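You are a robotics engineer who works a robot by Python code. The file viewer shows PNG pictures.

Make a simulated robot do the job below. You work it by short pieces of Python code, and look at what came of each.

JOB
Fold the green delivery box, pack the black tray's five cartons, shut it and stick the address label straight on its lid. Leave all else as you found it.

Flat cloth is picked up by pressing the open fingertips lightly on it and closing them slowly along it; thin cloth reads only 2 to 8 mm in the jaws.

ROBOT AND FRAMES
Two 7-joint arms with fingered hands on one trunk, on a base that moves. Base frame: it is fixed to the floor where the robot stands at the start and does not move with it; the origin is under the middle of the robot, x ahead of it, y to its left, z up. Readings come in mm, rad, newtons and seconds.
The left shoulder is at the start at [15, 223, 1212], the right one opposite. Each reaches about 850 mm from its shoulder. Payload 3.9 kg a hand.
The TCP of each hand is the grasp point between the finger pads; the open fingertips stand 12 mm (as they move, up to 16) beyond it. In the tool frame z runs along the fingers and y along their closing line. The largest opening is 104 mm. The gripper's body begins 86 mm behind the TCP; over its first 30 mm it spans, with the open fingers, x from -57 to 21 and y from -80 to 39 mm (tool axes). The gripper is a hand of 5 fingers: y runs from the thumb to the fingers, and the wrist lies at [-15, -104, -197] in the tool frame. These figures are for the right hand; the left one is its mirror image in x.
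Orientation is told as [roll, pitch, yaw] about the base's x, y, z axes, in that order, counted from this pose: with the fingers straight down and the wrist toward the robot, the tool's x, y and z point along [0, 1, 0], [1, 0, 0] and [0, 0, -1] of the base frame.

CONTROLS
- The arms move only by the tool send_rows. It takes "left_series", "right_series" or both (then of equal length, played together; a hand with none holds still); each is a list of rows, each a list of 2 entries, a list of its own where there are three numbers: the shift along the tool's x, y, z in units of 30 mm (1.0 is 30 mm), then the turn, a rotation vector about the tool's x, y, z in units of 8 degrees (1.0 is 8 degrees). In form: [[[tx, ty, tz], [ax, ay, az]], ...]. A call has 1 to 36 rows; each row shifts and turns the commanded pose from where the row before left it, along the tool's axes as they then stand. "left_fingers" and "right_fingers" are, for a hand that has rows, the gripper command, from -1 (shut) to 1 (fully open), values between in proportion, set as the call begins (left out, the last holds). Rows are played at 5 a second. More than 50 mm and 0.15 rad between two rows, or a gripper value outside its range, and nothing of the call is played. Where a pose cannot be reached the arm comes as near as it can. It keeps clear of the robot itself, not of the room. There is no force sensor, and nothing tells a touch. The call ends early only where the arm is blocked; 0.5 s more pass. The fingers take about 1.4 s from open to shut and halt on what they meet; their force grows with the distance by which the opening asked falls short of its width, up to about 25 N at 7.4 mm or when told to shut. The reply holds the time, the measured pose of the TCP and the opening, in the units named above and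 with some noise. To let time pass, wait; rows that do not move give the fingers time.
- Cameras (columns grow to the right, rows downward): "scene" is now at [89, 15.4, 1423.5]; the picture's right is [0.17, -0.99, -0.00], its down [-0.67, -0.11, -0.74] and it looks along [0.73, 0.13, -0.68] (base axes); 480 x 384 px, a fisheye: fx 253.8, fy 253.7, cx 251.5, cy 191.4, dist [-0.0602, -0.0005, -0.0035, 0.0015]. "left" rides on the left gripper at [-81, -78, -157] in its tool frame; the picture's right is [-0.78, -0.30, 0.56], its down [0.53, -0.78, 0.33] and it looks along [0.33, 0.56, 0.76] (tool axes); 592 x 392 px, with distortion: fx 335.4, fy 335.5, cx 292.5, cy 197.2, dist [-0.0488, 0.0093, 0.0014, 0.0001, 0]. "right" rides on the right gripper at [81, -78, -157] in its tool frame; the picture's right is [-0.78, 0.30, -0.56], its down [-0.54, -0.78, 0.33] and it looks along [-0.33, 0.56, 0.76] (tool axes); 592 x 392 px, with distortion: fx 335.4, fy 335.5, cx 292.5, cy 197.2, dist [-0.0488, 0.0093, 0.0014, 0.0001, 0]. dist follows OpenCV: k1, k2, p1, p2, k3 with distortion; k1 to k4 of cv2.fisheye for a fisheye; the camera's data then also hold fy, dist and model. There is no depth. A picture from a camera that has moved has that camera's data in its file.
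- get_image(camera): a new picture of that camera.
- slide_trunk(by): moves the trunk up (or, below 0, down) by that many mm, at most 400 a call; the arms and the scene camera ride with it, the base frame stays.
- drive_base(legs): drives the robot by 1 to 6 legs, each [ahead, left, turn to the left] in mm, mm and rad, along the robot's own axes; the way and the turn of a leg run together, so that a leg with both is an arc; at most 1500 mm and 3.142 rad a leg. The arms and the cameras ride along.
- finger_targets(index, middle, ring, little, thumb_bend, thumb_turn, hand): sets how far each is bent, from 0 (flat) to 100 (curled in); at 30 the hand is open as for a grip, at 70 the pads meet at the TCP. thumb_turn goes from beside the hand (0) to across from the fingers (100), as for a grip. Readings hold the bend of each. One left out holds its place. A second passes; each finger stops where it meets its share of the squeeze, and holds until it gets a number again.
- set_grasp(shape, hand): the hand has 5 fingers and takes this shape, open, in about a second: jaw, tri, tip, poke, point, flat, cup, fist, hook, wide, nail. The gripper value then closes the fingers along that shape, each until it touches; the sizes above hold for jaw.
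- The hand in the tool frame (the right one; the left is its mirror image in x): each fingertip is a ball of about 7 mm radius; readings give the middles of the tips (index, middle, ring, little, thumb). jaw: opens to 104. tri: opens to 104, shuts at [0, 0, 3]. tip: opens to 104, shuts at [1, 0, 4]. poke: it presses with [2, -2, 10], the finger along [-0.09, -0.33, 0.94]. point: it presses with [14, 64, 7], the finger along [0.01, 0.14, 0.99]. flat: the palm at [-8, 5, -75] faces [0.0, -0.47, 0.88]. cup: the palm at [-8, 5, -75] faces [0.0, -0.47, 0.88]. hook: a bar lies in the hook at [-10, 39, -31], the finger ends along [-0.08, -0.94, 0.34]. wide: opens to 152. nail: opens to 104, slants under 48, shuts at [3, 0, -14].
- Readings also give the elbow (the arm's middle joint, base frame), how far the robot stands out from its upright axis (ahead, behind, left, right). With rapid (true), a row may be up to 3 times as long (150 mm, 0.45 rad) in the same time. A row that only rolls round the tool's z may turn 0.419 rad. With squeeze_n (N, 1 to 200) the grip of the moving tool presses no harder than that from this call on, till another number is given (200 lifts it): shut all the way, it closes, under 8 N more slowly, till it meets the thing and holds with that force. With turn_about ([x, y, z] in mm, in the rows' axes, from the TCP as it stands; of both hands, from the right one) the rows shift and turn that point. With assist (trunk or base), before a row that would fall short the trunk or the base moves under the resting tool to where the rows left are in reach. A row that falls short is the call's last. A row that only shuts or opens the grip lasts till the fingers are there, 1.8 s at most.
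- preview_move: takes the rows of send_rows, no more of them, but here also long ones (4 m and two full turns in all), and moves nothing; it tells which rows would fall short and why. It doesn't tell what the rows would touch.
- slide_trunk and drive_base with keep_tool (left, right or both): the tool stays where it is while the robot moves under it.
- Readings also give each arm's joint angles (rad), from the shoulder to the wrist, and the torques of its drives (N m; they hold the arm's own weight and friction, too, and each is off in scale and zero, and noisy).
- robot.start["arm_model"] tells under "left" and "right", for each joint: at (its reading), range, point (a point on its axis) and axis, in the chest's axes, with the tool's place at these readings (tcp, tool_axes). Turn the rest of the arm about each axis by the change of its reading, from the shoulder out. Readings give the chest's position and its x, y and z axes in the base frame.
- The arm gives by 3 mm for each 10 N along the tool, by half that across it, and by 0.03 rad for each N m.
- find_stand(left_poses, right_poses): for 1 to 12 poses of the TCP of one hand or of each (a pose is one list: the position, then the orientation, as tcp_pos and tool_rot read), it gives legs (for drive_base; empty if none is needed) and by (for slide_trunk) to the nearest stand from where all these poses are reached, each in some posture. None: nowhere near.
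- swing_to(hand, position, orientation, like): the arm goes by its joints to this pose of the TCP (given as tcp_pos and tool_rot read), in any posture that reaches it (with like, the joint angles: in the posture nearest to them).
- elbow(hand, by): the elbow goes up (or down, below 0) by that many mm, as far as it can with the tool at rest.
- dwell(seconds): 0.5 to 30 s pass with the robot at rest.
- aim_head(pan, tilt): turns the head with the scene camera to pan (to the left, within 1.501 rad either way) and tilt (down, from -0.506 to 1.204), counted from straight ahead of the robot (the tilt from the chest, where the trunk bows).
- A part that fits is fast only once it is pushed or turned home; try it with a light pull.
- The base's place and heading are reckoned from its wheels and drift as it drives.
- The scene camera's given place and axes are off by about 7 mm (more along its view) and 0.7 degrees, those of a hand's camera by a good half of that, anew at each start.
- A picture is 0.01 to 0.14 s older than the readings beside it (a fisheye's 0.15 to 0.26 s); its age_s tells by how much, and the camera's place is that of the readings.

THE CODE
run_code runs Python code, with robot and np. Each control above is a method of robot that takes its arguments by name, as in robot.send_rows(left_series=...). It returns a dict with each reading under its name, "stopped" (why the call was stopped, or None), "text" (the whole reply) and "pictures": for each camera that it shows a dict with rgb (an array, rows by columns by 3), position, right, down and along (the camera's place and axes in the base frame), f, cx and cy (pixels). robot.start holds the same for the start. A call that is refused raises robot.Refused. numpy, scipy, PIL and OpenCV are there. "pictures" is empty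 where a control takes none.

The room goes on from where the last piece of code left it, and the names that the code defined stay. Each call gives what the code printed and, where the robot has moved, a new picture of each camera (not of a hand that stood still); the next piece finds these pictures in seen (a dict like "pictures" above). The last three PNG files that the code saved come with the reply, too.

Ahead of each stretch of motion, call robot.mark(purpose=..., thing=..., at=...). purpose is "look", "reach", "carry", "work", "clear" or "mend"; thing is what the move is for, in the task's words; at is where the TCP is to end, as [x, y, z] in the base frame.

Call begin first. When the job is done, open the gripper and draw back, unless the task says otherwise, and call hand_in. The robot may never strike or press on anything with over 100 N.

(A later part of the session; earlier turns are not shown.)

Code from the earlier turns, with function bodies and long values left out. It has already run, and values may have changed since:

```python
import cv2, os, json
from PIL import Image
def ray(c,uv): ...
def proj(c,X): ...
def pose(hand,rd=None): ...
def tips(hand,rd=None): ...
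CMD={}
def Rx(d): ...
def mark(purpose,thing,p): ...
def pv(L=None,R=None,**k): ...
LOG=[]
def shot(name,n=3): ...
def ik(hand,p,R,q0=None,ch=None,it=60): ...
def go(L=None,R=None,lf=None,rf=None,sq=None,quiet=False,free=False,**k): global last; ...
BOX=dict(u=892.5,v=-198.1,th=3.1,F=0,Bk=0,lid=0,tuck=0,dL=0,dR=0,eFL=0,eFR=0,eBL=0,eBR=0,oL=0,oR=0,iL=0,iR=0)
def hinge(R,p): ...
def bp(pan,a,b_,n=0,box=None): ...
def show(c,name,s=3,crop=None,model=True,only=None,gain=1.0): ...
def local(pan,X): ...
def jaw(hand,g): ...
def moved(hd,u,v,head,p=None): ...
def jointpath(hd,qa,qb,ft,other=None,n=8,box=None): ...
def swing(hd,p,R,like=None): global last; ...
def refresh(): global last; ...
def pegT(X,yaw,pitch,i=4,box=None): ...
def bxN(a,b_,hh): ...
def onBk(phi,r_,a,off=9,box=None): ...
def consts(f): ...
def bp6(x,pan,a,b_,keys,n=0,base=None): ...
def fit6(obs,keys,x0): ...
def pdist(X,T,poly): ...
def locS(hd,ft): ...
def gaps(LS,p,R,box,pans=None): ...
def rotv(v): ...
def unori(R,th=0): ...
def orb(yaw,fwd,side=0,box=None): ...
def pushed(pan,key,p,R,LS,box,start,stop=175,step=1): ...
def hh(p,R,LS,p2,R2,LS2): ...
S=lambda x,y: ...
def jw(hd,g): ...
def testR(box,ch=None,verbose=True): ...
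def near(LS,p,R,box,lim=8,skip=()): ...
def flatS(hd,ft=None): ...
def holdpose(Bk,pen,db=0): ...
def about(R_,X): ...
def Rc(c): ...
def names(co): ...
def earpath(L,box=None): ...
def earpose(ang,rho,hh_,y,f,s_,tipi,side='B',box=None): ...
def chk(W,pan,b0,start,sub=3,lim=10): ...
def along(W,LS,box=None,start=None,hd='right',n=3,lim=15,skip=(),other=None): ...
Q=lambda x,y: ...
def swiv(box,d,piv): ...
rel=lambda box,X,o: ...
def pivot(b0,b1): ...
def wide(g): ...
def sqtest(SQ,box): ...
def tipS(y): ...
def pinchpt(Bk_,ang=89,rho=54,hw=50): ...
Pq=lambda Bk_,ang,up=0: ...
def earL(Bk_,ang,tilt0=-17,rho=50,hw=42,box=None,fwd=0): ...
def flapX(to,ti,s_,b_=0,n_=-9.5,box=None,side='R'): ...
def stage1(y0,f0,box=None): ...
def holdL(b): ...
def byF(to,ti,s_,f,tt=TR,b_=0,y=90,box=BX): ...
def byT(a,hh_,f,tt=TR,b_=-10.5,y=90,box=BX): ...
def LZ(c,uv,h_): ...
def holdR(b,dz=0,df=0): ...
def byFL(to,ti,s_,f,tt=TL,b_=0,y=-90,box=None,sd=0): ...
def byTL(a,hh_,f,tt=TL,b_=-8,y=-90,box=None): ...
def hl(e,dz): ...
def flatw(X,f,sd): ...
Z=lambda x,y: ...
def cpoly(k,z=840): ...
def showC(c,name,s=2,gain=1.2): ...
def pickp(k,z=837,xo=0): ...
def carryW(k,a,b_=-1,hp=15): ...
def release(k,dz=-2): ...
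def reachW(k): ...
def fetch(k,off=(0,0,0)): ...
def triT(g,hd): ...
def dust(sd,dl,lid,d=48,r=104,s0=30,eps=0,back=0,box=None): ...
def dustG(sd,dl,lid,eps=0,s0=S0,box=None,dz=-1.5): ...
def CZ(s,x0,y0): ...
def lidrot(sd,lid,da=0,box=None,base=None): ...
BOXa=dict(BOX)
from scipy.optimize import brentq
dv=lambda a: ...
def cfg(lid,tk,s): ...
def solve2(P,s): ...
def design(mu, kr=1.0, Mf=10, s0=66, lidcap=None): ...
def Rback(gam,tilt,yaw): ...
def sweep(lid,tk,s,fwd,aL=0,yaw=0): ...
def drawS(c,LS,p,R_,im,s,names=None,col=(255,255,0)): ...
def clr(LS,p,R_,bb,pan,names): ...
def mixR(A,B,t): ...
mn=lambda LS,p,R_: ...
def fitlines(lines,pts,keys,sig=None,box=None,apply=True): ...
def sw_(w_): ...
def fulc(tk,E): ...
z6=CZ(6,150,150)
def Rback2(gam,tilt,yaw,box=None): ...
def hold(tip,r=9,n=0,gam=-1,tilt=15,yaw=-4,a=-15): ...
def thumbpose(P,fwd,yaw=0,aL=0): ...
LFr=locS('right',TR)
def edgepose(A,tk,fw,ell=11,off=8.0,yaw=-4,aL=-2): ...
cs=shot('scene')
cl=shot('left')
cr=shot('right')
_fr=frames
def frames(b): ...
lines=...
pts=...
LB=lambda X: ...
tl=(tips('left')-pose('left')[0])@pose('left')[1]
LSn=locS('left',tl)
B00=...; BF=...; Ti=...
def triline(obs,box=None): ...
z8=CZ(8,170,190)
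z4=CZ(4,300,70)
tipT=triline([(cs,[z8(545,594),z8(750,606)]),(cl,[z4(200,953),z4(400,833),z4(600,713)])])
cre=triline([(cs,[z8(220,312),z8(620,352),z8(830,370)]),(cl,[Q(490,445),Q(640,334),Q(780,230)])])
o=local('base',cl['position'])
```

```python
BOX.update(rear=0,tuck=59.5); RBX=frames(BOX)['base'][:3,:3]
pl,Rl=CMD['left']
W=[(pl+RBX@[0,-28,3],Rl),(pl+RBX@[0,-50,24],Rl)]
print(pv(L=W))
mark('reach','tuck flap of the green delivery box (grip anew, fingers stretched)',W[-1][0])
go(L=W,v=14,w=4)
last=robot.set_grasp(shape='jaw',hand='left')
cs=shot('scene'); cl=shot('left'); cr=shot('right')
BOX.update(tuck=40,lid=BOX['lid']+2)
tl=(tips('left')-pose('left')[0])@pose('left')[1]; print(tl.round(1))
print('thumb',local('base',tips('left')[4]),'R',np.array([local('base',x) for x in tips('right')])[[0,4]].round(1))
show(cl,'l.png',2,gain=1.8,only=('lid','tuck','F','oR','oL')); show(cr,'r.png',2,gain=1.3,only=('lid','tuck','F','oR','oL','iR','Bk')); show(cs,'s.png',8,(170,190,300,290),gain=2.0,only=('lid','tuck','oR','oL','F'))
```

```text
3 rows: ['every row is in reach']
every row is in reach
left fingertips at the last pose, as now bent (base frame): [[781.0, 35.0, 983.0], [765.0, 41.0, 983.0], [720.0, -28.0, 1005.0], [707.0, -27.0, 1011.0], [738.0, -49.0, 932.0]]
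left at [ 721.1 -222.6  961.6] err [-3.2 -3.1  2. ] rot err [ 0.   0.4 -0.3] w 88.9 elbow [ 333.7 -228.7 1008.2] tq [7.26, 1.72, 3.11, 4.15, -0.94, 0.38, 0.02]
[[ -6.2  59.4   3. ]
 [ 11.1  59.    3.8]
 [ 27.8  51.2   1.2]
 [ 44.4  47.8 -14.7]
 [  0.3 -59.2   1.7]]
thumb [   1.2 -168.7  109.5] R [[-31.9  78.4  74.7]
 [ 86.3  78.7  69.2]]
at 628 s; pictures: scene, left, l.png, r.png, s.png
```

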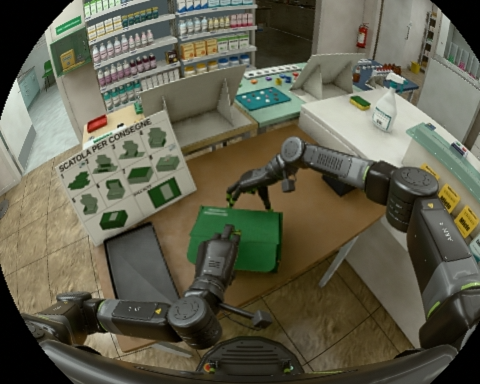

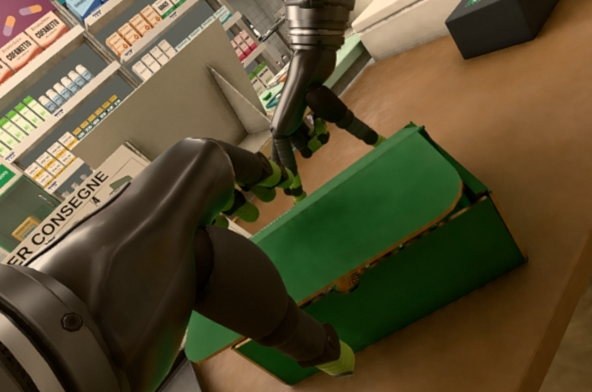

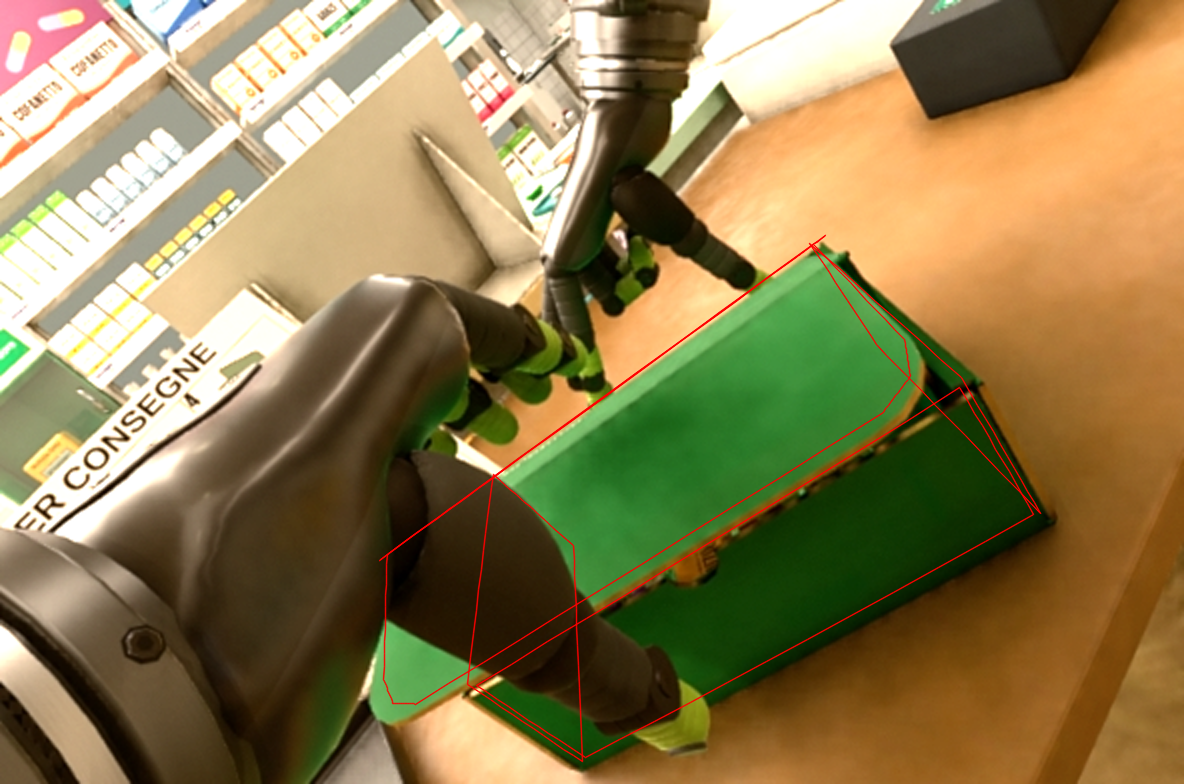

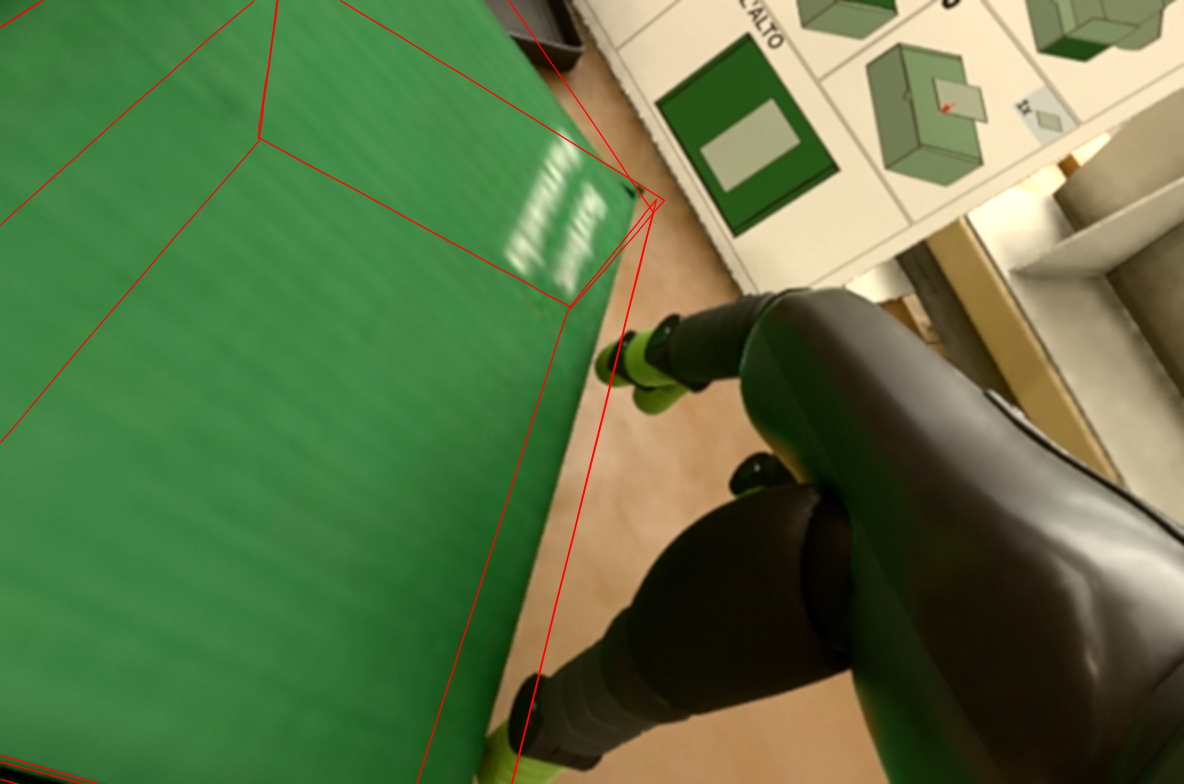

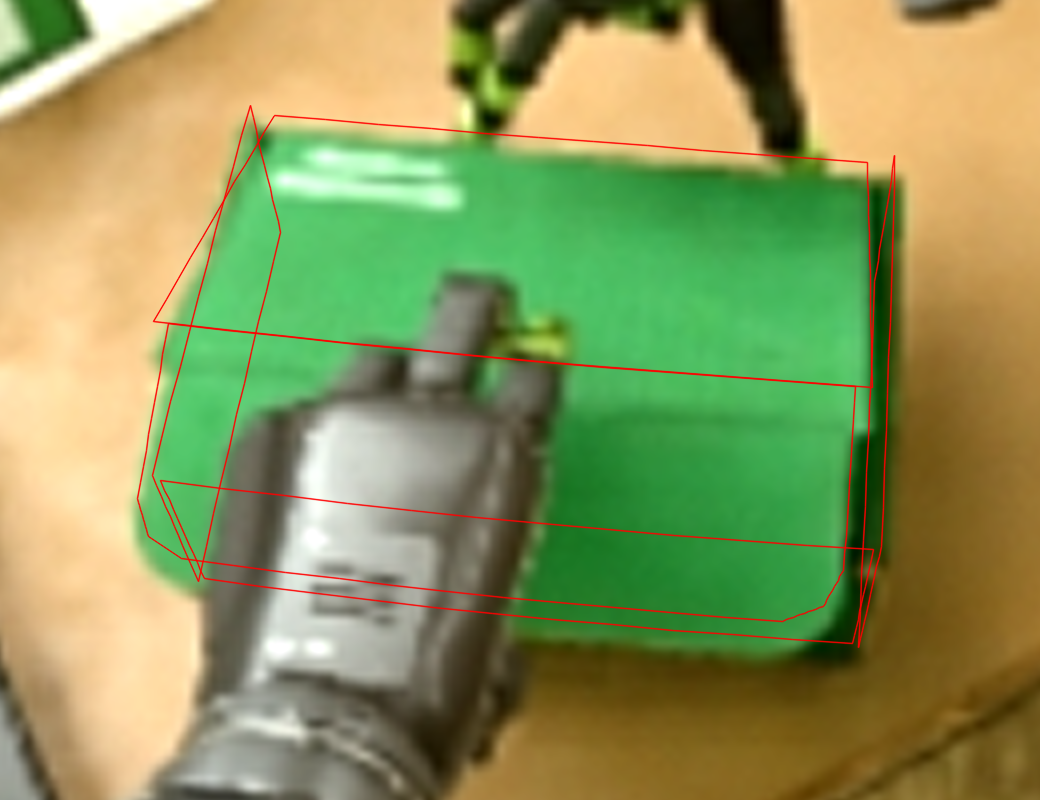

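```python
Bload=dict(B00); cl_load=LOG[-5]; cs_load=LOG[-6]; cr_load=LOG[-4]
lines=[(cl,'lid',(-100,303,-1.5),(100,303,-1.5),[Q(560,462),Q(700,360),Q(810,282)]),
(cl,'tuck',(-80,374,0),(80,374,0),[Q(430,707),Q(640,584),Q(860,442)]),
(cs,'tuck',(-80,374,0),(80,374,0),[z8(540,641),z8(740,658)]),
(cs,'lid',(-100,303,-1.5),(100,303,-1.5),[z8(220,373),z8(650,415),z8(830,428)]),
(cl,'base',(-110,-77.5,-1.5),(110,-77.5,-1.5),[Q(620,752),Q(800,662),Q(980,560)]),
(cr,'lid',(-100,155,-1.5),(100,155,-1.5),[Q(620,258),Q(560,470),Q(503,670)]),
(cs,'lid',(-100,155,-1.5),(100,155,-1.5),[z8(330,132),z8(620,162),z8(740,171)])]
pts=[(cl,'lid',(107.5,303,-1.5),Q(848,253)),(cl,'oR',(198,-77.4,-1.5),Q(984,383)),(cl,'base',(118,-77.5,-1.5),Q(1056,519)),(cl,'base',(-118,-77.5,-1.5),Q(579,770)),(cr,'oL',(-198,77.4,-1.5),Q(641,188)),
(cs,'oL',(-198,77.4,-1.5),z8(243,122)),(cs,'oR',(198,77.4,-1.5),z8(903,178)),(cl,'F',(114.5,-152,0),Q(974,394)),(cl,'F',(-114.5,-152,0),Q(470,691)),(cs,'base',(118,-77.5,-1.5),z8(858,660))]
fitlines(lines,pts,['u','v','th','lid','tuck','Bk','F'],dict(Bk=3,F=3,th=2))
RBX=frames(BOX)['base'][:3,:3]; Ti=np.linalg.inv(frames(BOX)['base'])
print('tip',LB(bp('tuck',0,374)),'crease',LB(bp('tuck',0,303)),'hinge',LB(bp('lid',0,155)),'Ftop',LB(bp('F',0,-152)))
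print('thumb',LB(tips('left')[4]),'fingers',LB(tips('left')[0]),'R',LB(tips('right')[0]),LB(tips('right')[4]))
print('loaded state in this frame: hinge',LB(bp('lid',0,155,0,Bload)),'Ftop',LB(bp('F',0,-152,0,Bload)))
o=LB(cl_load['position'])
for uv in (z4(720,612),z4(830,543)):
    d=RBX.T@np.ravel(ray(cl_load,uv)); print('loaded wall rim',[ (o+d*(hh_-o[2])/d[2]).round(1).tolist() for hh_ in (75,79,83,87)])
d=RBX.T@np.ravel(ray(cl_load,Q(1112,560))); print('loaded base corner',[ (o+d*(hh_-o[2])/d[2]).round(1).tolist() for hh_ in (-1.5,3,7,11)])
o=LB(cs_load['position']); d=RBX.T@np.ravel(ray(cs_load,z8(850,637))); print('loaded base corner (scene)',[ (o+d*(hh_-o[2])/d[2]).round(1).tolist() for hh_ in (-1.5,3,7,11)])
show(cl,'l.png',2,gain=1.8,only=('lid','tuck','F','oR','oL'))
```

```text
{'u': 782.4, 'v': -129.9, 'th': -35.3, 'lid': 63.2, 'tuck': 26.5, 'Bk': 93.2, 'F': 90.1} res [ 1.  -0.1 -0.1 -0.3  1.3 -1.1  0.7  0.6  0.4  0.2  0.1 -2.  -0.7 -2.5 -0.4 -0.1  0.4 -0.6  0.1  0.1  1.5  0.1 -3.3 -2.1  1.7  2.5  2.5  3.   6.  -0.1  0.3
 -0.8  0.  -1.2 -1.2 -0.3  3.3  1.6  0.7  0.9]
tip [  -0.  -134.9  134.7] crease [ -0.  -64.  138.2] hinge [-0.  71.6 78.9] Ftop [  0.  -75.9  76. ]
thumb [   0.3 -161.9  109.5] fingers [ 13.  -57.9 165.4] R [-33.5  85.1  74.7] [84.7 85.8 69.2]
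loaded state in this frame: hinge [-1.6 81.  79. ] Ftop [ -1.2 -70.2  76. ]
loaded wall rim [[96.0, -69.0, 75.0], [95.5, -73.0, 79.0], [94.9, -76.9, 83.0], [94.4, -80.9, 87.0]]
loaded wall rim [[112.6, -68.6, 75.0], [111.5, -72.6, 79.0], [110.5, -76.5, 83.0], [109.5, -80.5, 87.0]]
loaded base corner [[117.2, -68.4, -1.5], [116.3, -71.3, 3.0], [115.6, -73.9, 7.0], [114.8, -76.6, 11.0]]
loaded base corner (scene) [[112.5, -65.8, -1.5], [112.2, -67.8, 3.0], [112.0, -69.6, 7.0], [111.7, -71.4, 11.0]]
at 628 s; pictures: l.png
```

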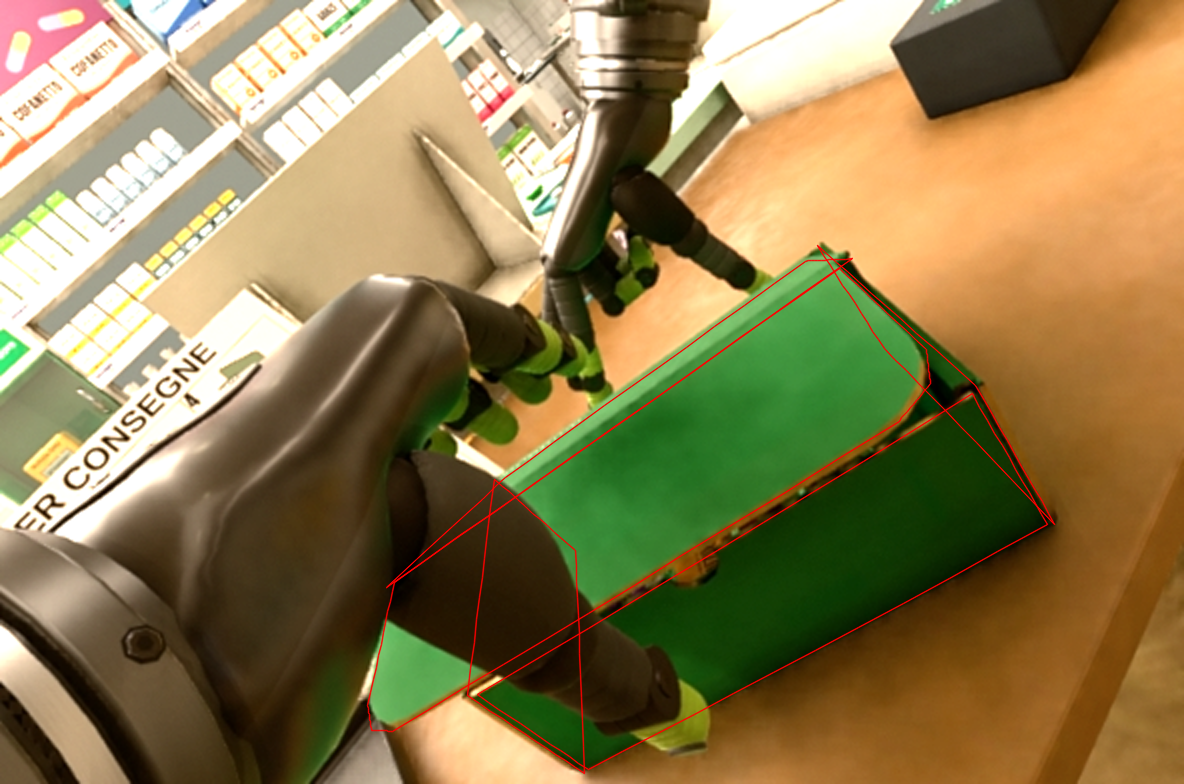

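```python
GL=0.58; TL=jaw('left',GL); TL[4]=[0,-49.8,3.0]; print(TL.round(1).tolist()); LFl=locS('left',TL)
HB=np.array([76+79*np.cos(np.radians(92.5)),79*np.sin(np.radians(92.5))]); BOX.update(lid=BOX['lid']+BOX['Bk']-92.5,Bk=92.5)
def rimpose(al,tk,ell,gap=0.5,yaw=-2,aL=0,off=7.5):
    A=180-al; T_=cfg(A-BOX['Bk'],tk,0)[2]; bb=dict(BOX,lid=A-BOX['Bk'],tuck=tk); Tl=np.linalg.inv(frames(bb)['lid'])
    def mk(fw):
        P=T_-off*dv(fw)-ell*dv(90+fw); return thumbpose(P,fw,yaw,aL),P
    def f(fw):
        (p,R_),P=mk(fw); return min(-(Tl@np.r_[p+R_@x,1])[2] for x in TL[:3])-8.5-gap
    fw=brentq(f,0,60); (p,R_),P=mk(fw); return (p,R_),P,T_,fw,bb
PUSH=[(24,29,15,3),(26,45,15,1),(29,60,14,1),(32,75,13,1),(34.5,90,11,1),(36,100,10,1),(36.5,108,9,1)]
qv=None
for x in PUSH:
    (p,R_),P,T_,fw,bb=rimpose(*x); qv,ep,er,pts_=ik('left',p,R_,qv)
    print(x,'thumb',P.round(),'rim',T_.round(),'fwd %.1f'%fw,near(LFl,p,R_,bb,12),clr(LFl,p,R_,bb,'lid',('Id','Md','Rd','Ltip','Ld','palm','Tp')),hh(p,R_,LFl,*pose('right'),LFr),round(ep))
```

```text
[[-6.0, 48.1, 3.2], [11.0, 48.1, 4.0], [27.8, 49.1, 0.0], [42.8, 47.1, -17.5], [0.0, -49.8, 3.0]]
(24, 29, 15, 3) thumb [-136.  116.] rim [-133.  133.] fwd 16.0 {'lid': (3.7, 'Mtip'), 'tuck': (-3.4, 'Td')} {'Id': 9.7, 'Md': 10.3, 'Rd': 13.6, 'Ltip': 19.3, 'Ld': 24.9, 'palm': 69.9, 'Tp': 73.4} (104, 'Ip', 'cam') 0
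(26, 45, 15, 1) thumb [-128.  104.] rim [-128.  121.] fwd 24.5 {'lid': (1.7, 'Mtip'), 'tuck': (-3.4, 'Td')} {'Id': 6.5, 'Md': 7.3, 'Rd': 10.2, 'Ltip': 14.5, 'Ld': 19.2, 'palm': 63.1, 'Tp': 70.6} (106, 'Ip', 'cam') 0
(29, 60, 14, 1) thumb [-117.   98.] rim [-118.  114.] fwd 31.1 {'lid': (1.7, 'Mtip'), 'tuck': (-3.3, 'Td')} {'Id': 5.3, 'Md': 6.2, 'Rd': 8.7, 'Ltip': 11.5, 'Ld': 15.3, 'palm': 57.2, 'Tp': 68.1} (103, 'Itip', 'palm') 0
(32, 75, 13, 1) thumb [-104.   94.] rim [-105.  109.] fwd 35.2 {'lid': (1.7, 'Itip'), 'tuck': (-3.1, 'Td')} {'Id': 4.3, 'Md': 5.3, 'Rd': 7.5, 'Ltip': 9.1, 'Ld': 12.2, 'palm': 48.4, 'Tp': 63.6} (93, 'Itip', 'palm') 0
(34.5, 90, 11, 1) thumb [-89.  91.] rim [-90. 104.] fwd 34.9 {'F': (11.9, 'Ttip'), 'lid': (1.7, 'Itip'), 'tuck': (-2.5, 'Td')} {'Id': 4.0, 'Md': 5.0, 'Rd': 7.1, 'Ltip': 8.4, 'Ld': 11.3, 'palm': 34.7, 'Tp': 54.1} (79, 'Itip', 'palm') 0
(36, 100, 10, 1) thumb [-79.  90.] rim [-78. 102.] fwd 31.5 {'F': (5.8, 'Ttip'), 'lid': (1.7, 'Itip'), 'tuck': (-2.5, 'Td')} {'Id': 4.2, 'Md': 5.3, 'Rd': 7.5, 'Ltip': 9.1, 'Ld': 12.2, 'palm': 22.6, 'Tp': 42.7} (67, 'Mtip', 'Ip') 0
(36.5, 108, 9, 1) thumb [-71.  88.] rim [-69. 100.] fwd 27.5 {'F': (4.7, 'Ttip'), 'lid': (1.7, 'Itip'), 'tuck': (-2.4, 'Td')} {'Id': 4.7, 'Md': 5.7, 'Rd': 8.1, 'Ltip': 10.3, 'Ld': 13.7, 'palm': 14.8, 'Tp': 30.3} (55, 'Mtip', 'Ip') 0
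at 628 s; pictures: none, as the robot has not moved
```

```python
GL=0.73; TL=jaw('left',GL); TL[4]=[0,-53.5,3.2]; LFl=locS('left',TL)
PUSH=[(24.5,31,11,2),(27,45,10,1),(29.5,60,10,1),(32.5,75,9,1),(35,90,9,1),(36,100,9,1),(36.5,108,9,1)]
eL=np.array([-2.3,-2.8,2.2]); WW=[]
for x in PUSH:
    (p,R_),P,T_,fw,bb=rimpose(*x,off=8); WW.append((p-eL,R_))
    print(x,'thumb',P.round(),'rim',T_.round(),'fwd %.1f'%fw,near(LFl,p,R_,bb,12),clr(LFl,p,R_,bb,'lid',('palm','Tp')),hh(p,R_,LFl,*pose('right'),LFr))
w0=thumbpose((-147,124),19,-2,0); print(near(LFl,*w0,BOX,15))
WL=[(w0[0]-eL,w0[1])]+WW[:5]
pr,Rr=CMD['right']; WR=[(pr+RBX@[0,-d,2.0],Rr) for d in (3,5.5,7.5,8.5,8.5,8.5)]
along(WL[:1],LFl,hd='left',lim=12); print(pv(L=WL,R=WR))
```

```text
(24.5, 31, 11, 2) thumb [-138.  120.] rim [-133.  132.] fwd 11.0 {'lid': (2.7, 'Mtip'), 'tuck': (-3.8, 'Td')} {'palm': 66.1, 'Tp': 65.2} (101, 'Ip', 'cam')
(27, 45, 10, 1) thumb [-132.  112.] rim [-127.  124.] fwd 16.7 {'lid': (1.7, 'Mtip'), 'tuck': (-3.6, 'Td')} {'palm': 59.8, 'Tp': 62.1} (101, 'Itip', 'palm')
(29.5, 60, 10, 1) thumb [-121.  103.] rim [-117.  116.] fwd 23.1 {'lid': (1.7, 'Mtip'), 'tuck': (-3.6, 'Td')} {'palm': 52.0, 'Tp': 58.0} (94, 'Itip', 'palm')
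(32.5, 75, 9, 1) thumb [-108.   99.] rim [-105.  110.] fwd 25.9 {'lid': (1.7, 'Mtip'), 'tuck': (-3.5, 'Td')} {'palm': 41.8, 'Tp': 52.0} (83, 'Itip', 'palm')
(35, 90, 9, 1) thumb [-93.  94.] rim [-89. 106.] fwd 25.8 {'lid': (1.7, 'Mtip'), 'tuck': (-3.5, 'Td')} {'palm': 27.6, 'Tp': 41.1} (69, 'Mtip', 'Ip')
(36, 100, 9, 1) thumb [-82.  91.] rim [-78. 102.] fwd 23.7 {'F': (7.6, 'Ttip'), 'lid': (1.7, 'Mtip'), 'tuck': (-3.5, 'Td')} {'palm': 18.3, 'Tp': 29.8} (56, 'Mtip', 'Ip')
(36.5, 108, 9, 1) thumb [-73.  88.] rim [-69. 100.] fwd 20.9 {'F': (4.4, 'Ttip'), 'lid': (1.7, 'Mtip'), 'tuck': (-3.5, 'Td')} {'palm': 14.2, 'Tp': 18.0} (46, 'Mtip', 'Ip')
{'tuck': (4.9, 'Td')}
* [   4. -107.  138.] {} 
  [   4. -102.  139.] {'tuck': (9.5, 'Td')} 
  [  3. -98. 141.] {'tuck': (5.3, 'Td')} 
* [  2. -94. 142.] {'tuck': (1.5, 'Td')} 
8 rows: ['every row is in reach']
every row is in reach
left fingertips at the last pose, as now bent (base frame): [[799.0, 104.0, 964.0], [783.0, 110.0, 963.0], [764.0, 109.0, 961.0], [746.0, 105.0, 974.0], [755.0, 6.0, 913.0]]
right fingertips at the last pose, as now bent (base frame): [[778.0, 181.0, 897.0], [784.0, 196.0, 894.0], [857.0, 191.0, 948.0], [864.0, 201.0, 953.0], [890.0, 143.0, 892.0]]
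at 628 s; pictures: scene
```

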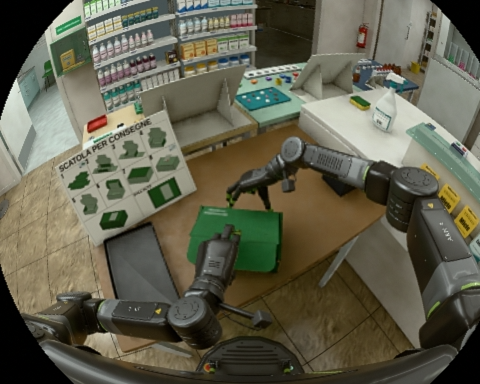

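```python
w0=thumbpose((-148,122),14,-2,0); WL[0]=(w0[0]-eL,w0[1])
mark('work','tuck flap of the green delivery box',WL[-1][0])
go(L=WL,R=WR,lf=GL,v=7,w=3.5)
cs=shot('scene'); cl=shot('left'); cr=shot('right')
BOX.update(lid=145-BOX['Bk'],tuck=90)
print('thumb',LB(tips('left')[4]),'fingers',LB(tips('left')[1]),'R',LB(tips('right')[0]),LB(tips('right')[4]))
show(cl,'l.png',2,gain=2.2,only=('lid','tuck','F','oR','oL')); show(cr,'r.png',2,gain=1.3,only=('lid','tuck','F','oR','oL','iR','Bk')); show(cs,'s.png',8,(170,190,300,290),gain=2.0,only=('lid','tuck','oR','oL','F'))
```

```text
left at [ 755.7 -167.4  941.5] err [-3.8 -1.9  1.5] rot err [-0.1 -0.1 -0.5] w 90.9 elbow [ 349.1 -210.8 1018.7] tq [9.93, 2.46, 4.66, 3.61, -1.24, 0.37, 0.08]
right at [849.9 -77.9 894.4] err [ 3.   1.3 -1.5] rot err [ 0.1 -0.1 -0.5] w 99.7 elbow [1008.4 -404.7 1185.1] tq [24.38, -1.89, 7.68, 2.93, 1.25, -0.4, 0.09]
thumb [ -1.9 -90.   93.5] fingers [ -9.    4.1 139.1] R [-34.5  74.9  73.2] [87.8 77.  69.4]
at 631 s; pictures: scene, right, left, l.png, r.png, s.png
```

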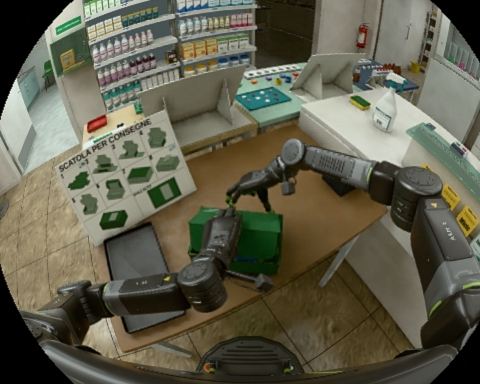

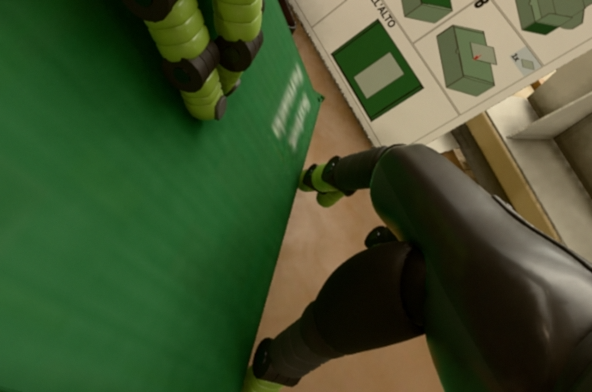

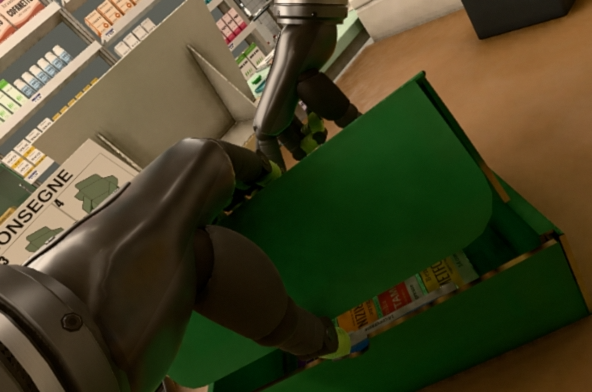

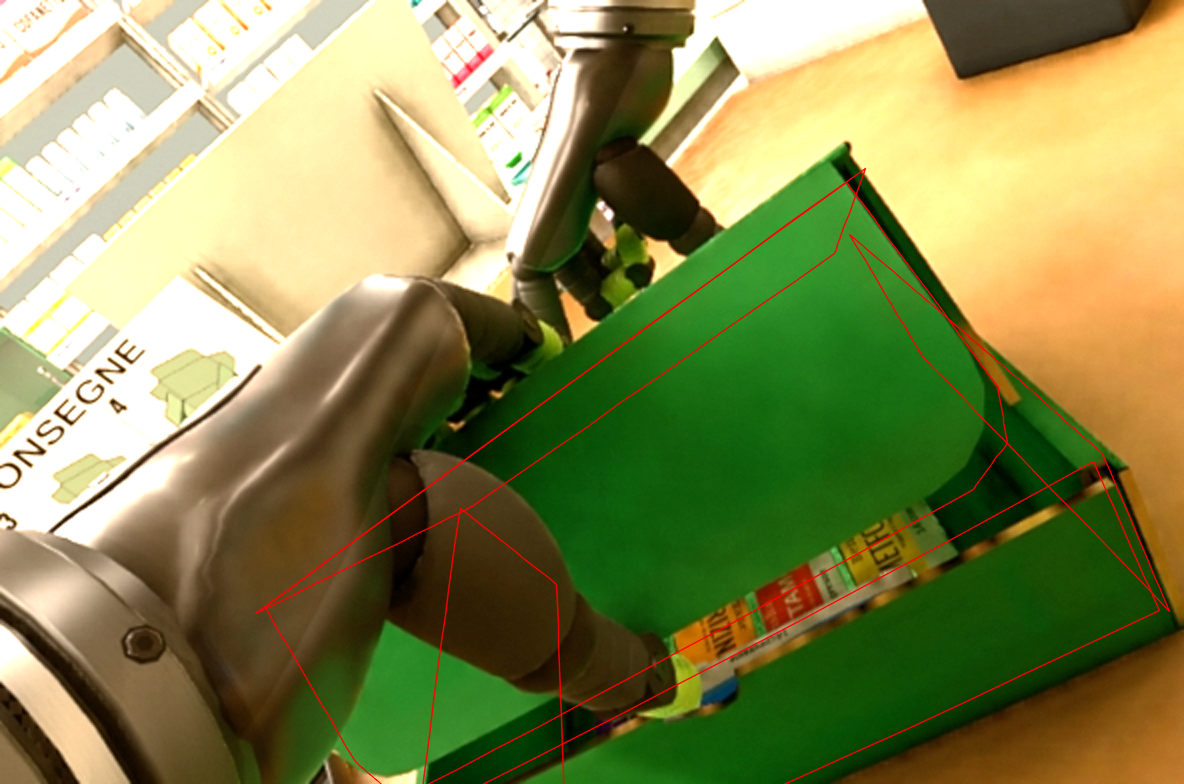

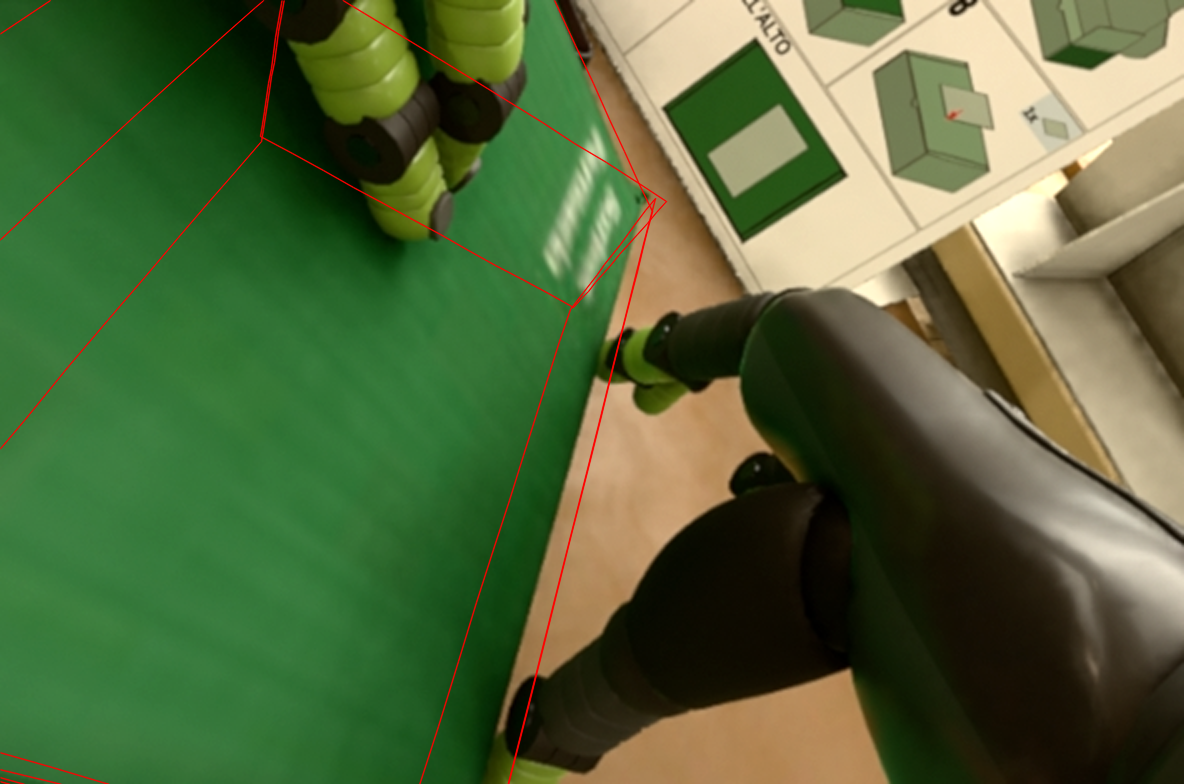

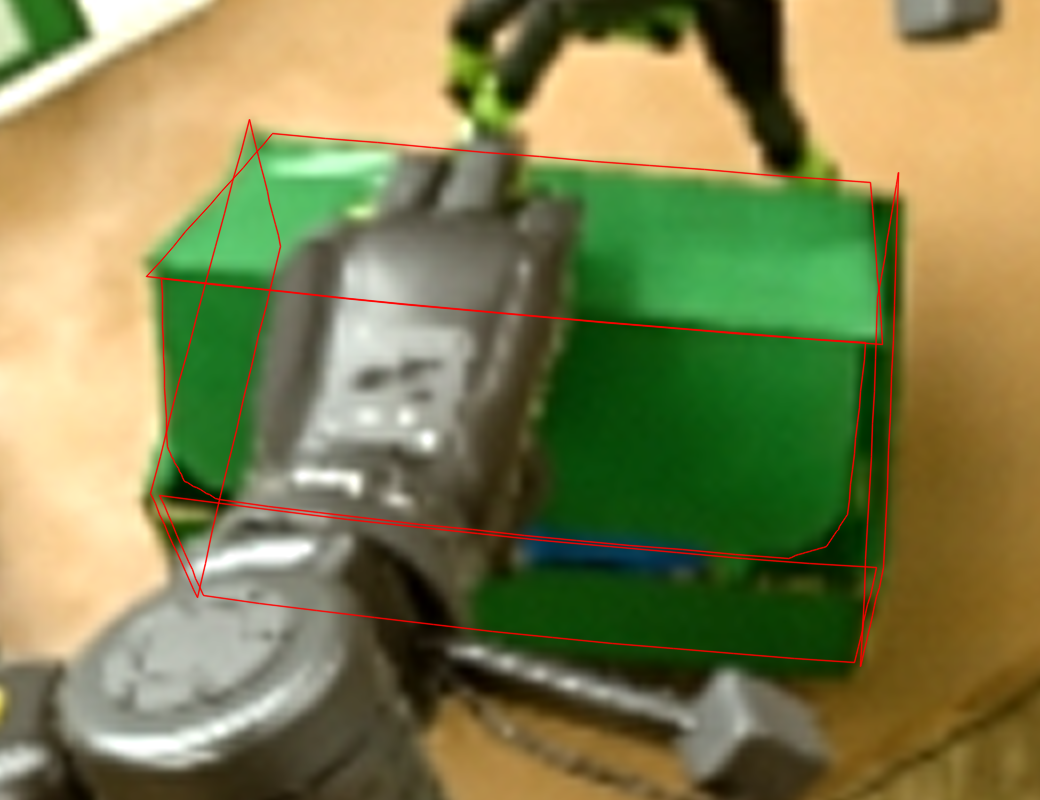

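```python
lines=[(cl,'lid',(-100,303,-1.5),(100,303,-1.5),[Q(480,412),Q(640,293),Q(800,178)]),
(cl,'tuck',(-80,374,0),(80,374,0),[Q(470,740),Q(740,598),Q(900,511)]),
(cs,'tuck',(-80,374,0),(80,374,0),[z8(560,531),z8(680,541)]),
(cs,'lid',(-100,303,-1.5),(100,303,-1.5),[z8(200,269),z8(650,322),z8(830,338)]),
(cl,'base',(-110,-77.5,-1.5),(110,-77.5,-1.5),[Q(880,763),Q(1000,707),Q(1140,645)]),
(cs,'base',(-110,-77.5,-1.5),(110,-77.5,-1.5),[z8(520,652),z8(680,665),z8(820,678)]),
(cl,'F',(-110,-152,0),(110,-152,0),[Q(750,668),Q(890,598),Q(1030,522)]),
(cr,'lid',(-100,155,-1.5),(100,155,-1.5),[Q(622,268),Q(562,475),Q(508,670)]),
(cs,'lid',(-100,155,-1.5),(100,155,-1.5),[z8(330,142),z8(620,172),z8(740,183)])]
pts=[(cl,'lid',(107.5,303,-1.5),Q(848,143)),(cl,'oR',(198,-77.4,-1.5),Q(1128,466)),(cl,'base',(118,-77.5,-1.5),Q(1182,626)),(cr,'oL',(-198,77.4,-1.5),Q(650,196)),
(cs,'oL',(-198,77.4,-1.5),z8(243,130)),(cs,'oR',(198,77.4,-1.5),z8(905,198)),(cl,'F',(114.5,-152,0),Q(1112,481)),(cs,'base',(118,-77.5,-1.5),z8(855,680)),(cs,'oL',(-198,-77.4,-1.5),z8(143,497))]
fitlines(lines,pts,['u','v','th','lid','tuck','Bk','F'],dict(Bk=3,F=3,th=2,tuck=5))
RBX=frames(BOX)['base'][:3,:3]; Ti=np.linalg.inv(frames(BOX)['base'])
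print('tip',LB(bp('tuck',0,374)),'crease',LB(bp('tuck',0,303)),'hinge',LB(bp('lid',0,155)),'Ftop',LB(bp('F',0,-152)))
print('thumb',LB(tips('left')[4]),'fingers',LB(tips('left')[0]),'R',LB(tips('right')[0]),LB(tips('right')[4]))
def LH(c,uv,hs):
    o=LB(c['position']); d=RBX.T@np.ravel(ray(c,uv)); return [(o+d*(x-o[2])/d[2]).round().tolist() for x in hs]
for nm,uv in [('blue L',z8(528,548)),('blue R',z8(703,560)),('blue front',z8(610,567))]: print(nm,LH(cs,uv,(32,)))
show(cl,'l.png',8,(300,235,500,385),gain=2.0,model=False); show(cs,'s.png',16,(220,245,290,280),gain=3.0,model=False)
```

```text
{'u': 779.2, 'v': -134.0, 'th': -35.8, 'lid': 47.2, 'tuck': 96.3, 'Bk': 94.2, 'F': 89.3} res [-0.9 -0.8  0.6 -1.1 -0.1  0.4  0.3  0.1  0.2  1.   1.1 -1.1 -2.2 -1.9 -0.1 -0.5 -0.4 -0.2  0.3 -0.7 -0.1  0.7  0.3 -1.  -0.6 -0.5  1.7 -2.3 -3.8 -2.3  3.2
  1.7  5.5 -3.1  0.  -0.7 -0.2 -1.9 -0.9  0.3  0.6  0.5 -0.5  0.4]
tip [  0.  -83.4 111.1] crease [ -0.  -45.5 171.1] hinge [-0.  70.2 78.8] Ftop [ -0.  -76.9  76. ]
thumb [ -0.9 -84.8  93.5] fingers [  8.1   8.1 138.4] R [-35.   79.8  73.2] [87.4 82.9 69.4]
blue L [[2.0, -52.0, 32.0]]
blue R [[61.0, -51.0, 32.0]]
blue front [[30.0, -56.0, 32.0]]
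at 631 s; pictures: l.png, s.png
```

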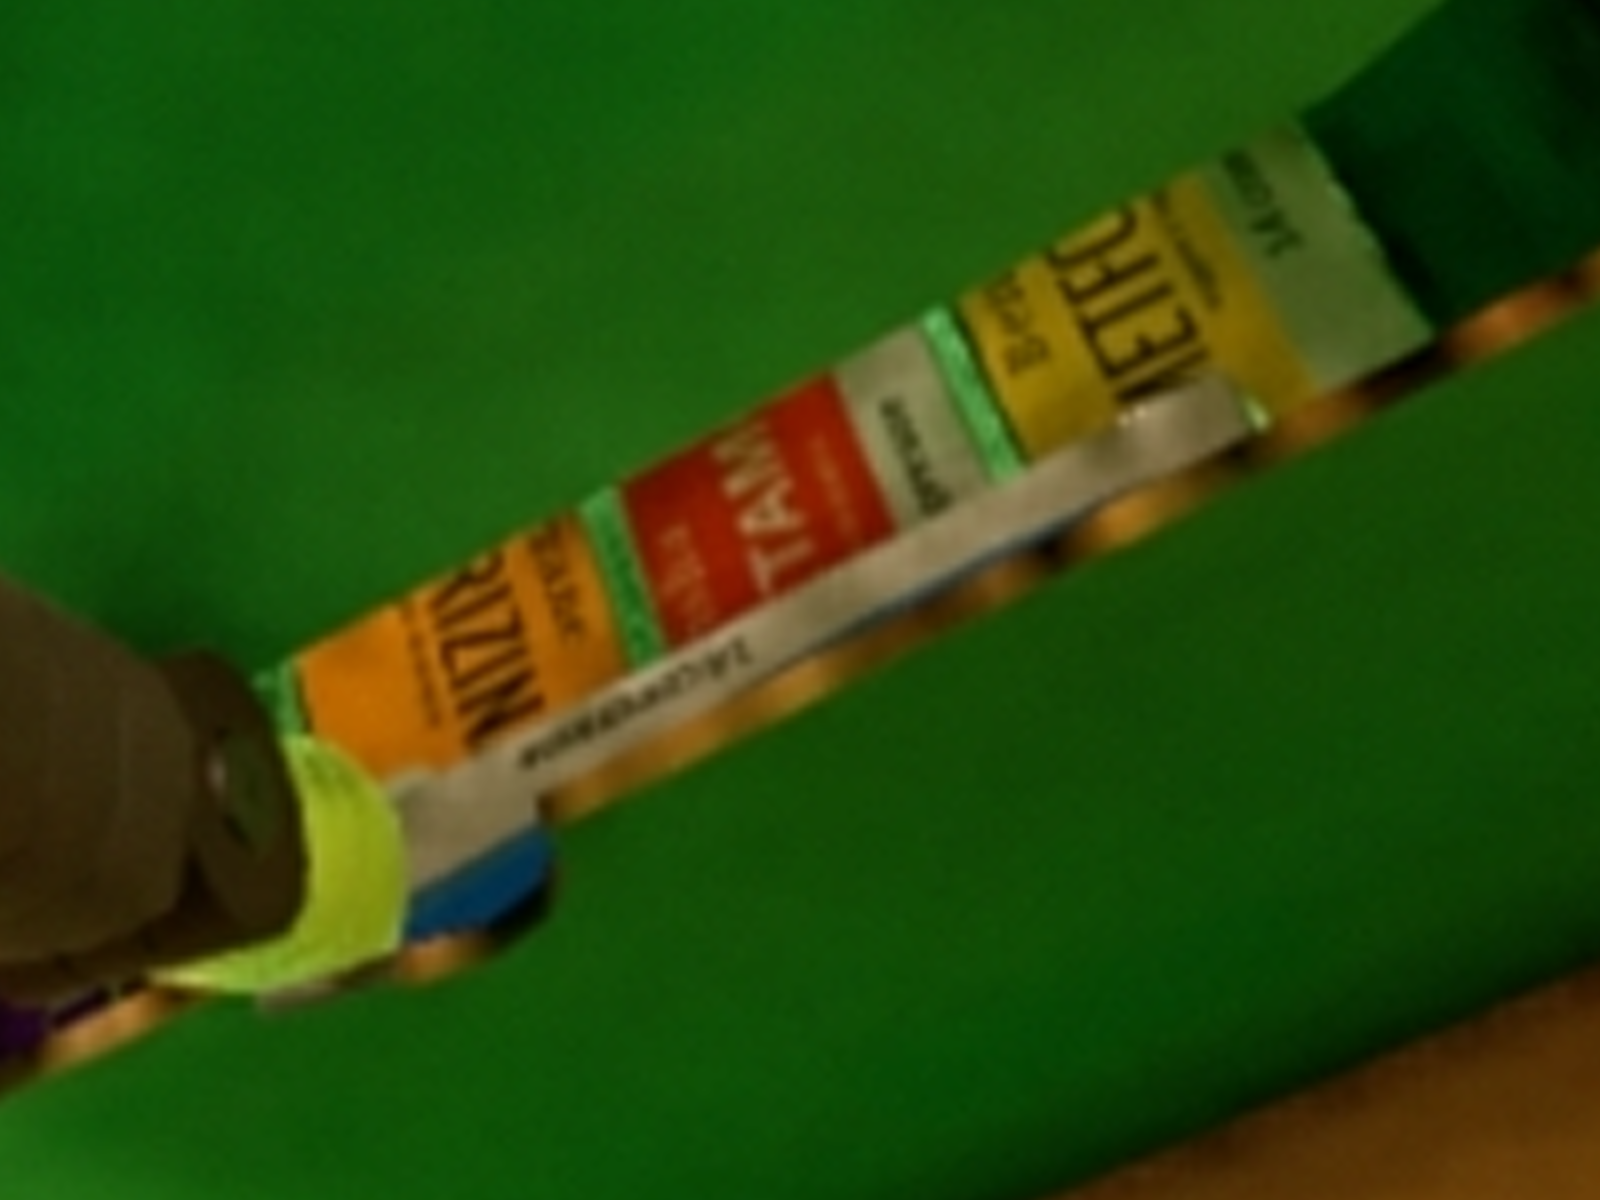

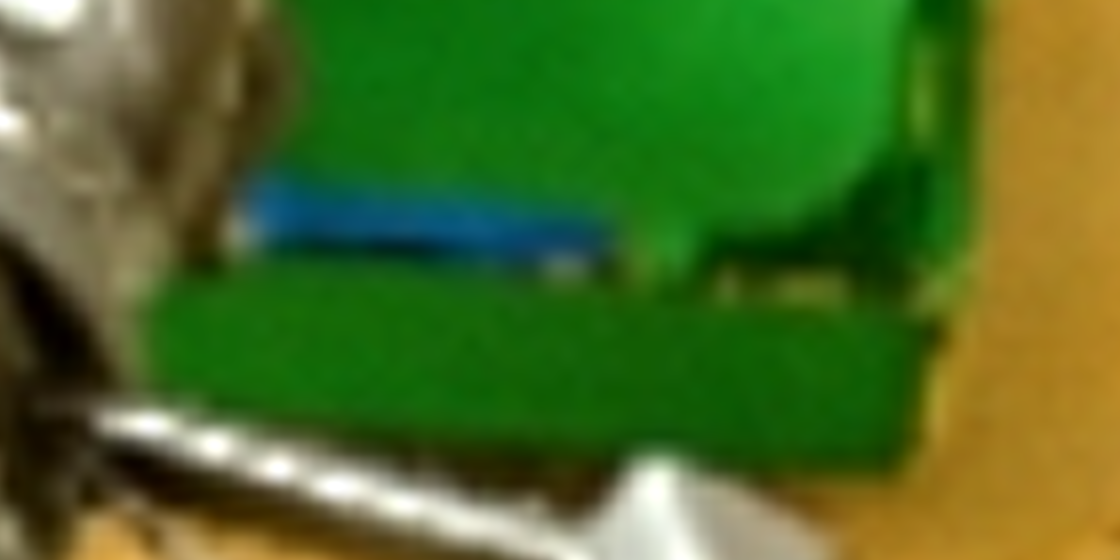

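```python
zz=CZ(8,300,235)
print('blue rear edge',LH(cl,zz(1225,372),(32,)),LH(cl,zz(500,740),(32,)))
print('yellow right edge',LH(cl,zz(1300,115),(16.5,)),LH(cl,zz(1432,335),(16.5,)))
print('yellow: E of METF',LH(cl,zz(1150,345),(16.5,)),' "14" of 14 compresse',LH(cl,zz(1282,240),(16.5,)))
print('red T',LH(cl,zz(795,570),(16.5,)),'red M',LH(cl,zz(745,455),(16.5,)),'orange N',LH(cl,zz(500,715),(16.5,)))
# earlier picture (right camera, flaps held at 98 deg)
c_old=[c for c in LOG if c['name']=='right'] if 'name' in LOG[0] else None
print([ (i,c.get('name'),c['rd'].get('time')) for i,c in list(enumerate(LOG))[-60:]][:24])
```

```text
blue rear edge [[61.0, -38.0, 32.0]] [[-11.0, -37.0, 32.0]]
yellow right edge [[78.0, -5.0, 16.0]] [[77.0, -33.0, 17.0]]
yellow: E of METF [[56.0, -20.0, 16.0]]  "14" of 14 compresse [[71.0, -17.0, 16.0]]
red T [[16.0, -23.0, 16.0]] red M [[16.0, -9.0, 16.0]] orange N [[-17.0, -22.0, 16.0]]
[(322, 'right', 573.0), (323, 'scene', 580.8), (324, 'left', 580.8), (325, 'right', 580.8), (326, 'scene', 583.7), (327, 'left', 583.7), (328, 'right', 583.7), (329, 'scene', 586.3), (330, 'left', 586.3), (331, 'right', 586.3), (332, 'scene', 586.3), (333, 'left', 586.3), (334, 'right', 586.3), (335, 'scene', 588.7), (336, 'left', 588.7), (337, 'right', 588.7), (338, 'scene', 590.8), (339, 'left', 590.8), (340, 'right', 590.8), (341, 'scene', 592.8), (342, 'left', 592.8), (343, 'right', 592.8), (344, 'scene', 595.7), (345, 'left', 595.7)]
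at 631 s; pictures: none, as the robot has not moved
```

```python
c0=LOG[337]; c1=LOG[336]; Ta=frames(BOXa)['base']; zr4=CZ(4,0,0); zl4=CZ(4,230,0)
def LHa(c,uv,x):
    o=(np.linalg.inv(Ta)@np.r_[c['position'],1])[:3]; d=Ta[:3,:3].T@np.ravel(ray(c,uv)); return (o+d*(x-o[2])/d[2]).round().tolist()
print('old: yellow corners',LHa(c0,zr4(205,790),16.5),LHa(c0,zr4(628,990),16.5),'"14"',LHa(c0,zr4(390,850),16.5),'M',LHa(c0,zr4(370,765),16.5))
print('old: blue corners',LHa(c0,zr4(398,778),32),LHa(c0,zr4(540,858),32),LHa(c0,zr4(720,525),32))
print('old: red ends',LHa(c0,zr4(388,502),16.5),LHa(c0,zr4(738,715),16.5),'P',LHa(c0,zr4(412,582),16.5),'O(last)',LHa(c0,zr4(680,745),16.5))
# top views, now and before
def topview(c,T,hh_,s=6):
    aa,bb_=np.meshgrid(np.arange(-110,110,1/s),np.arange(80,-90,-1/s)); X=np.c_[aa.ravel(),bb_.ravel(),np.full(aa.size,hh_),np.ones(aa.size)]@T.T
    uv=proj(c,X[:,:3]).astype(np.float32); im=cv2.remap(c['rgb'],uv[:,0].reshape(aa.shape),uv[:,1].reshape(aa.shape),cv2.INTER_CUBIC)
    im=np.clip(im*1.8,0,255).astype(np.uint8)
    for b_ in range(-80,81,20):
        y=int((80-b_)*s); cv2.line(im,(0,y),(25,y),(255,255,255),1); cv2.putText(im,str(b_),(28,y+4),0,0.5,(255,255,255),1)
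    return im
ims=[topview(cl,frames(BOX)['base'],16.5,4),topview(c0,Ta,16.5,4)]
Image.fromarray(np.concatenate(ims,1)).save('l.png')
print([(i,c['name'],c['rd'].get('time')) for i,c in enumerate(LOG) if c['name']=='left' and c['rd'].get('time',0)>618])
```

```text
old: yellow corners [75.0, -49.0, 16.0] [76.0, 46.0, 16.0] "14" [70.0, -14.0, 16.0] M [56.0, -26.0, 16.0]
old: blue corners [60.0, -23.0, 32.0] [62.0, 9.0, 32.0] [-33.0, 13.0, 32.0]
old: red ends [2.0, -48.0, 16.0] [1.0, 44.0, 16.0] P [15.0, -36.0, 16.0] O(last) [16.0, 33.0, 16.0]
[(368, 'left', 619.0), (371, 'left', 621.8), (374, 'left', 625.0), (377, 'left', 627.7), (380, 'left', 631.2)]
at 631 s; pictures: l.png
```

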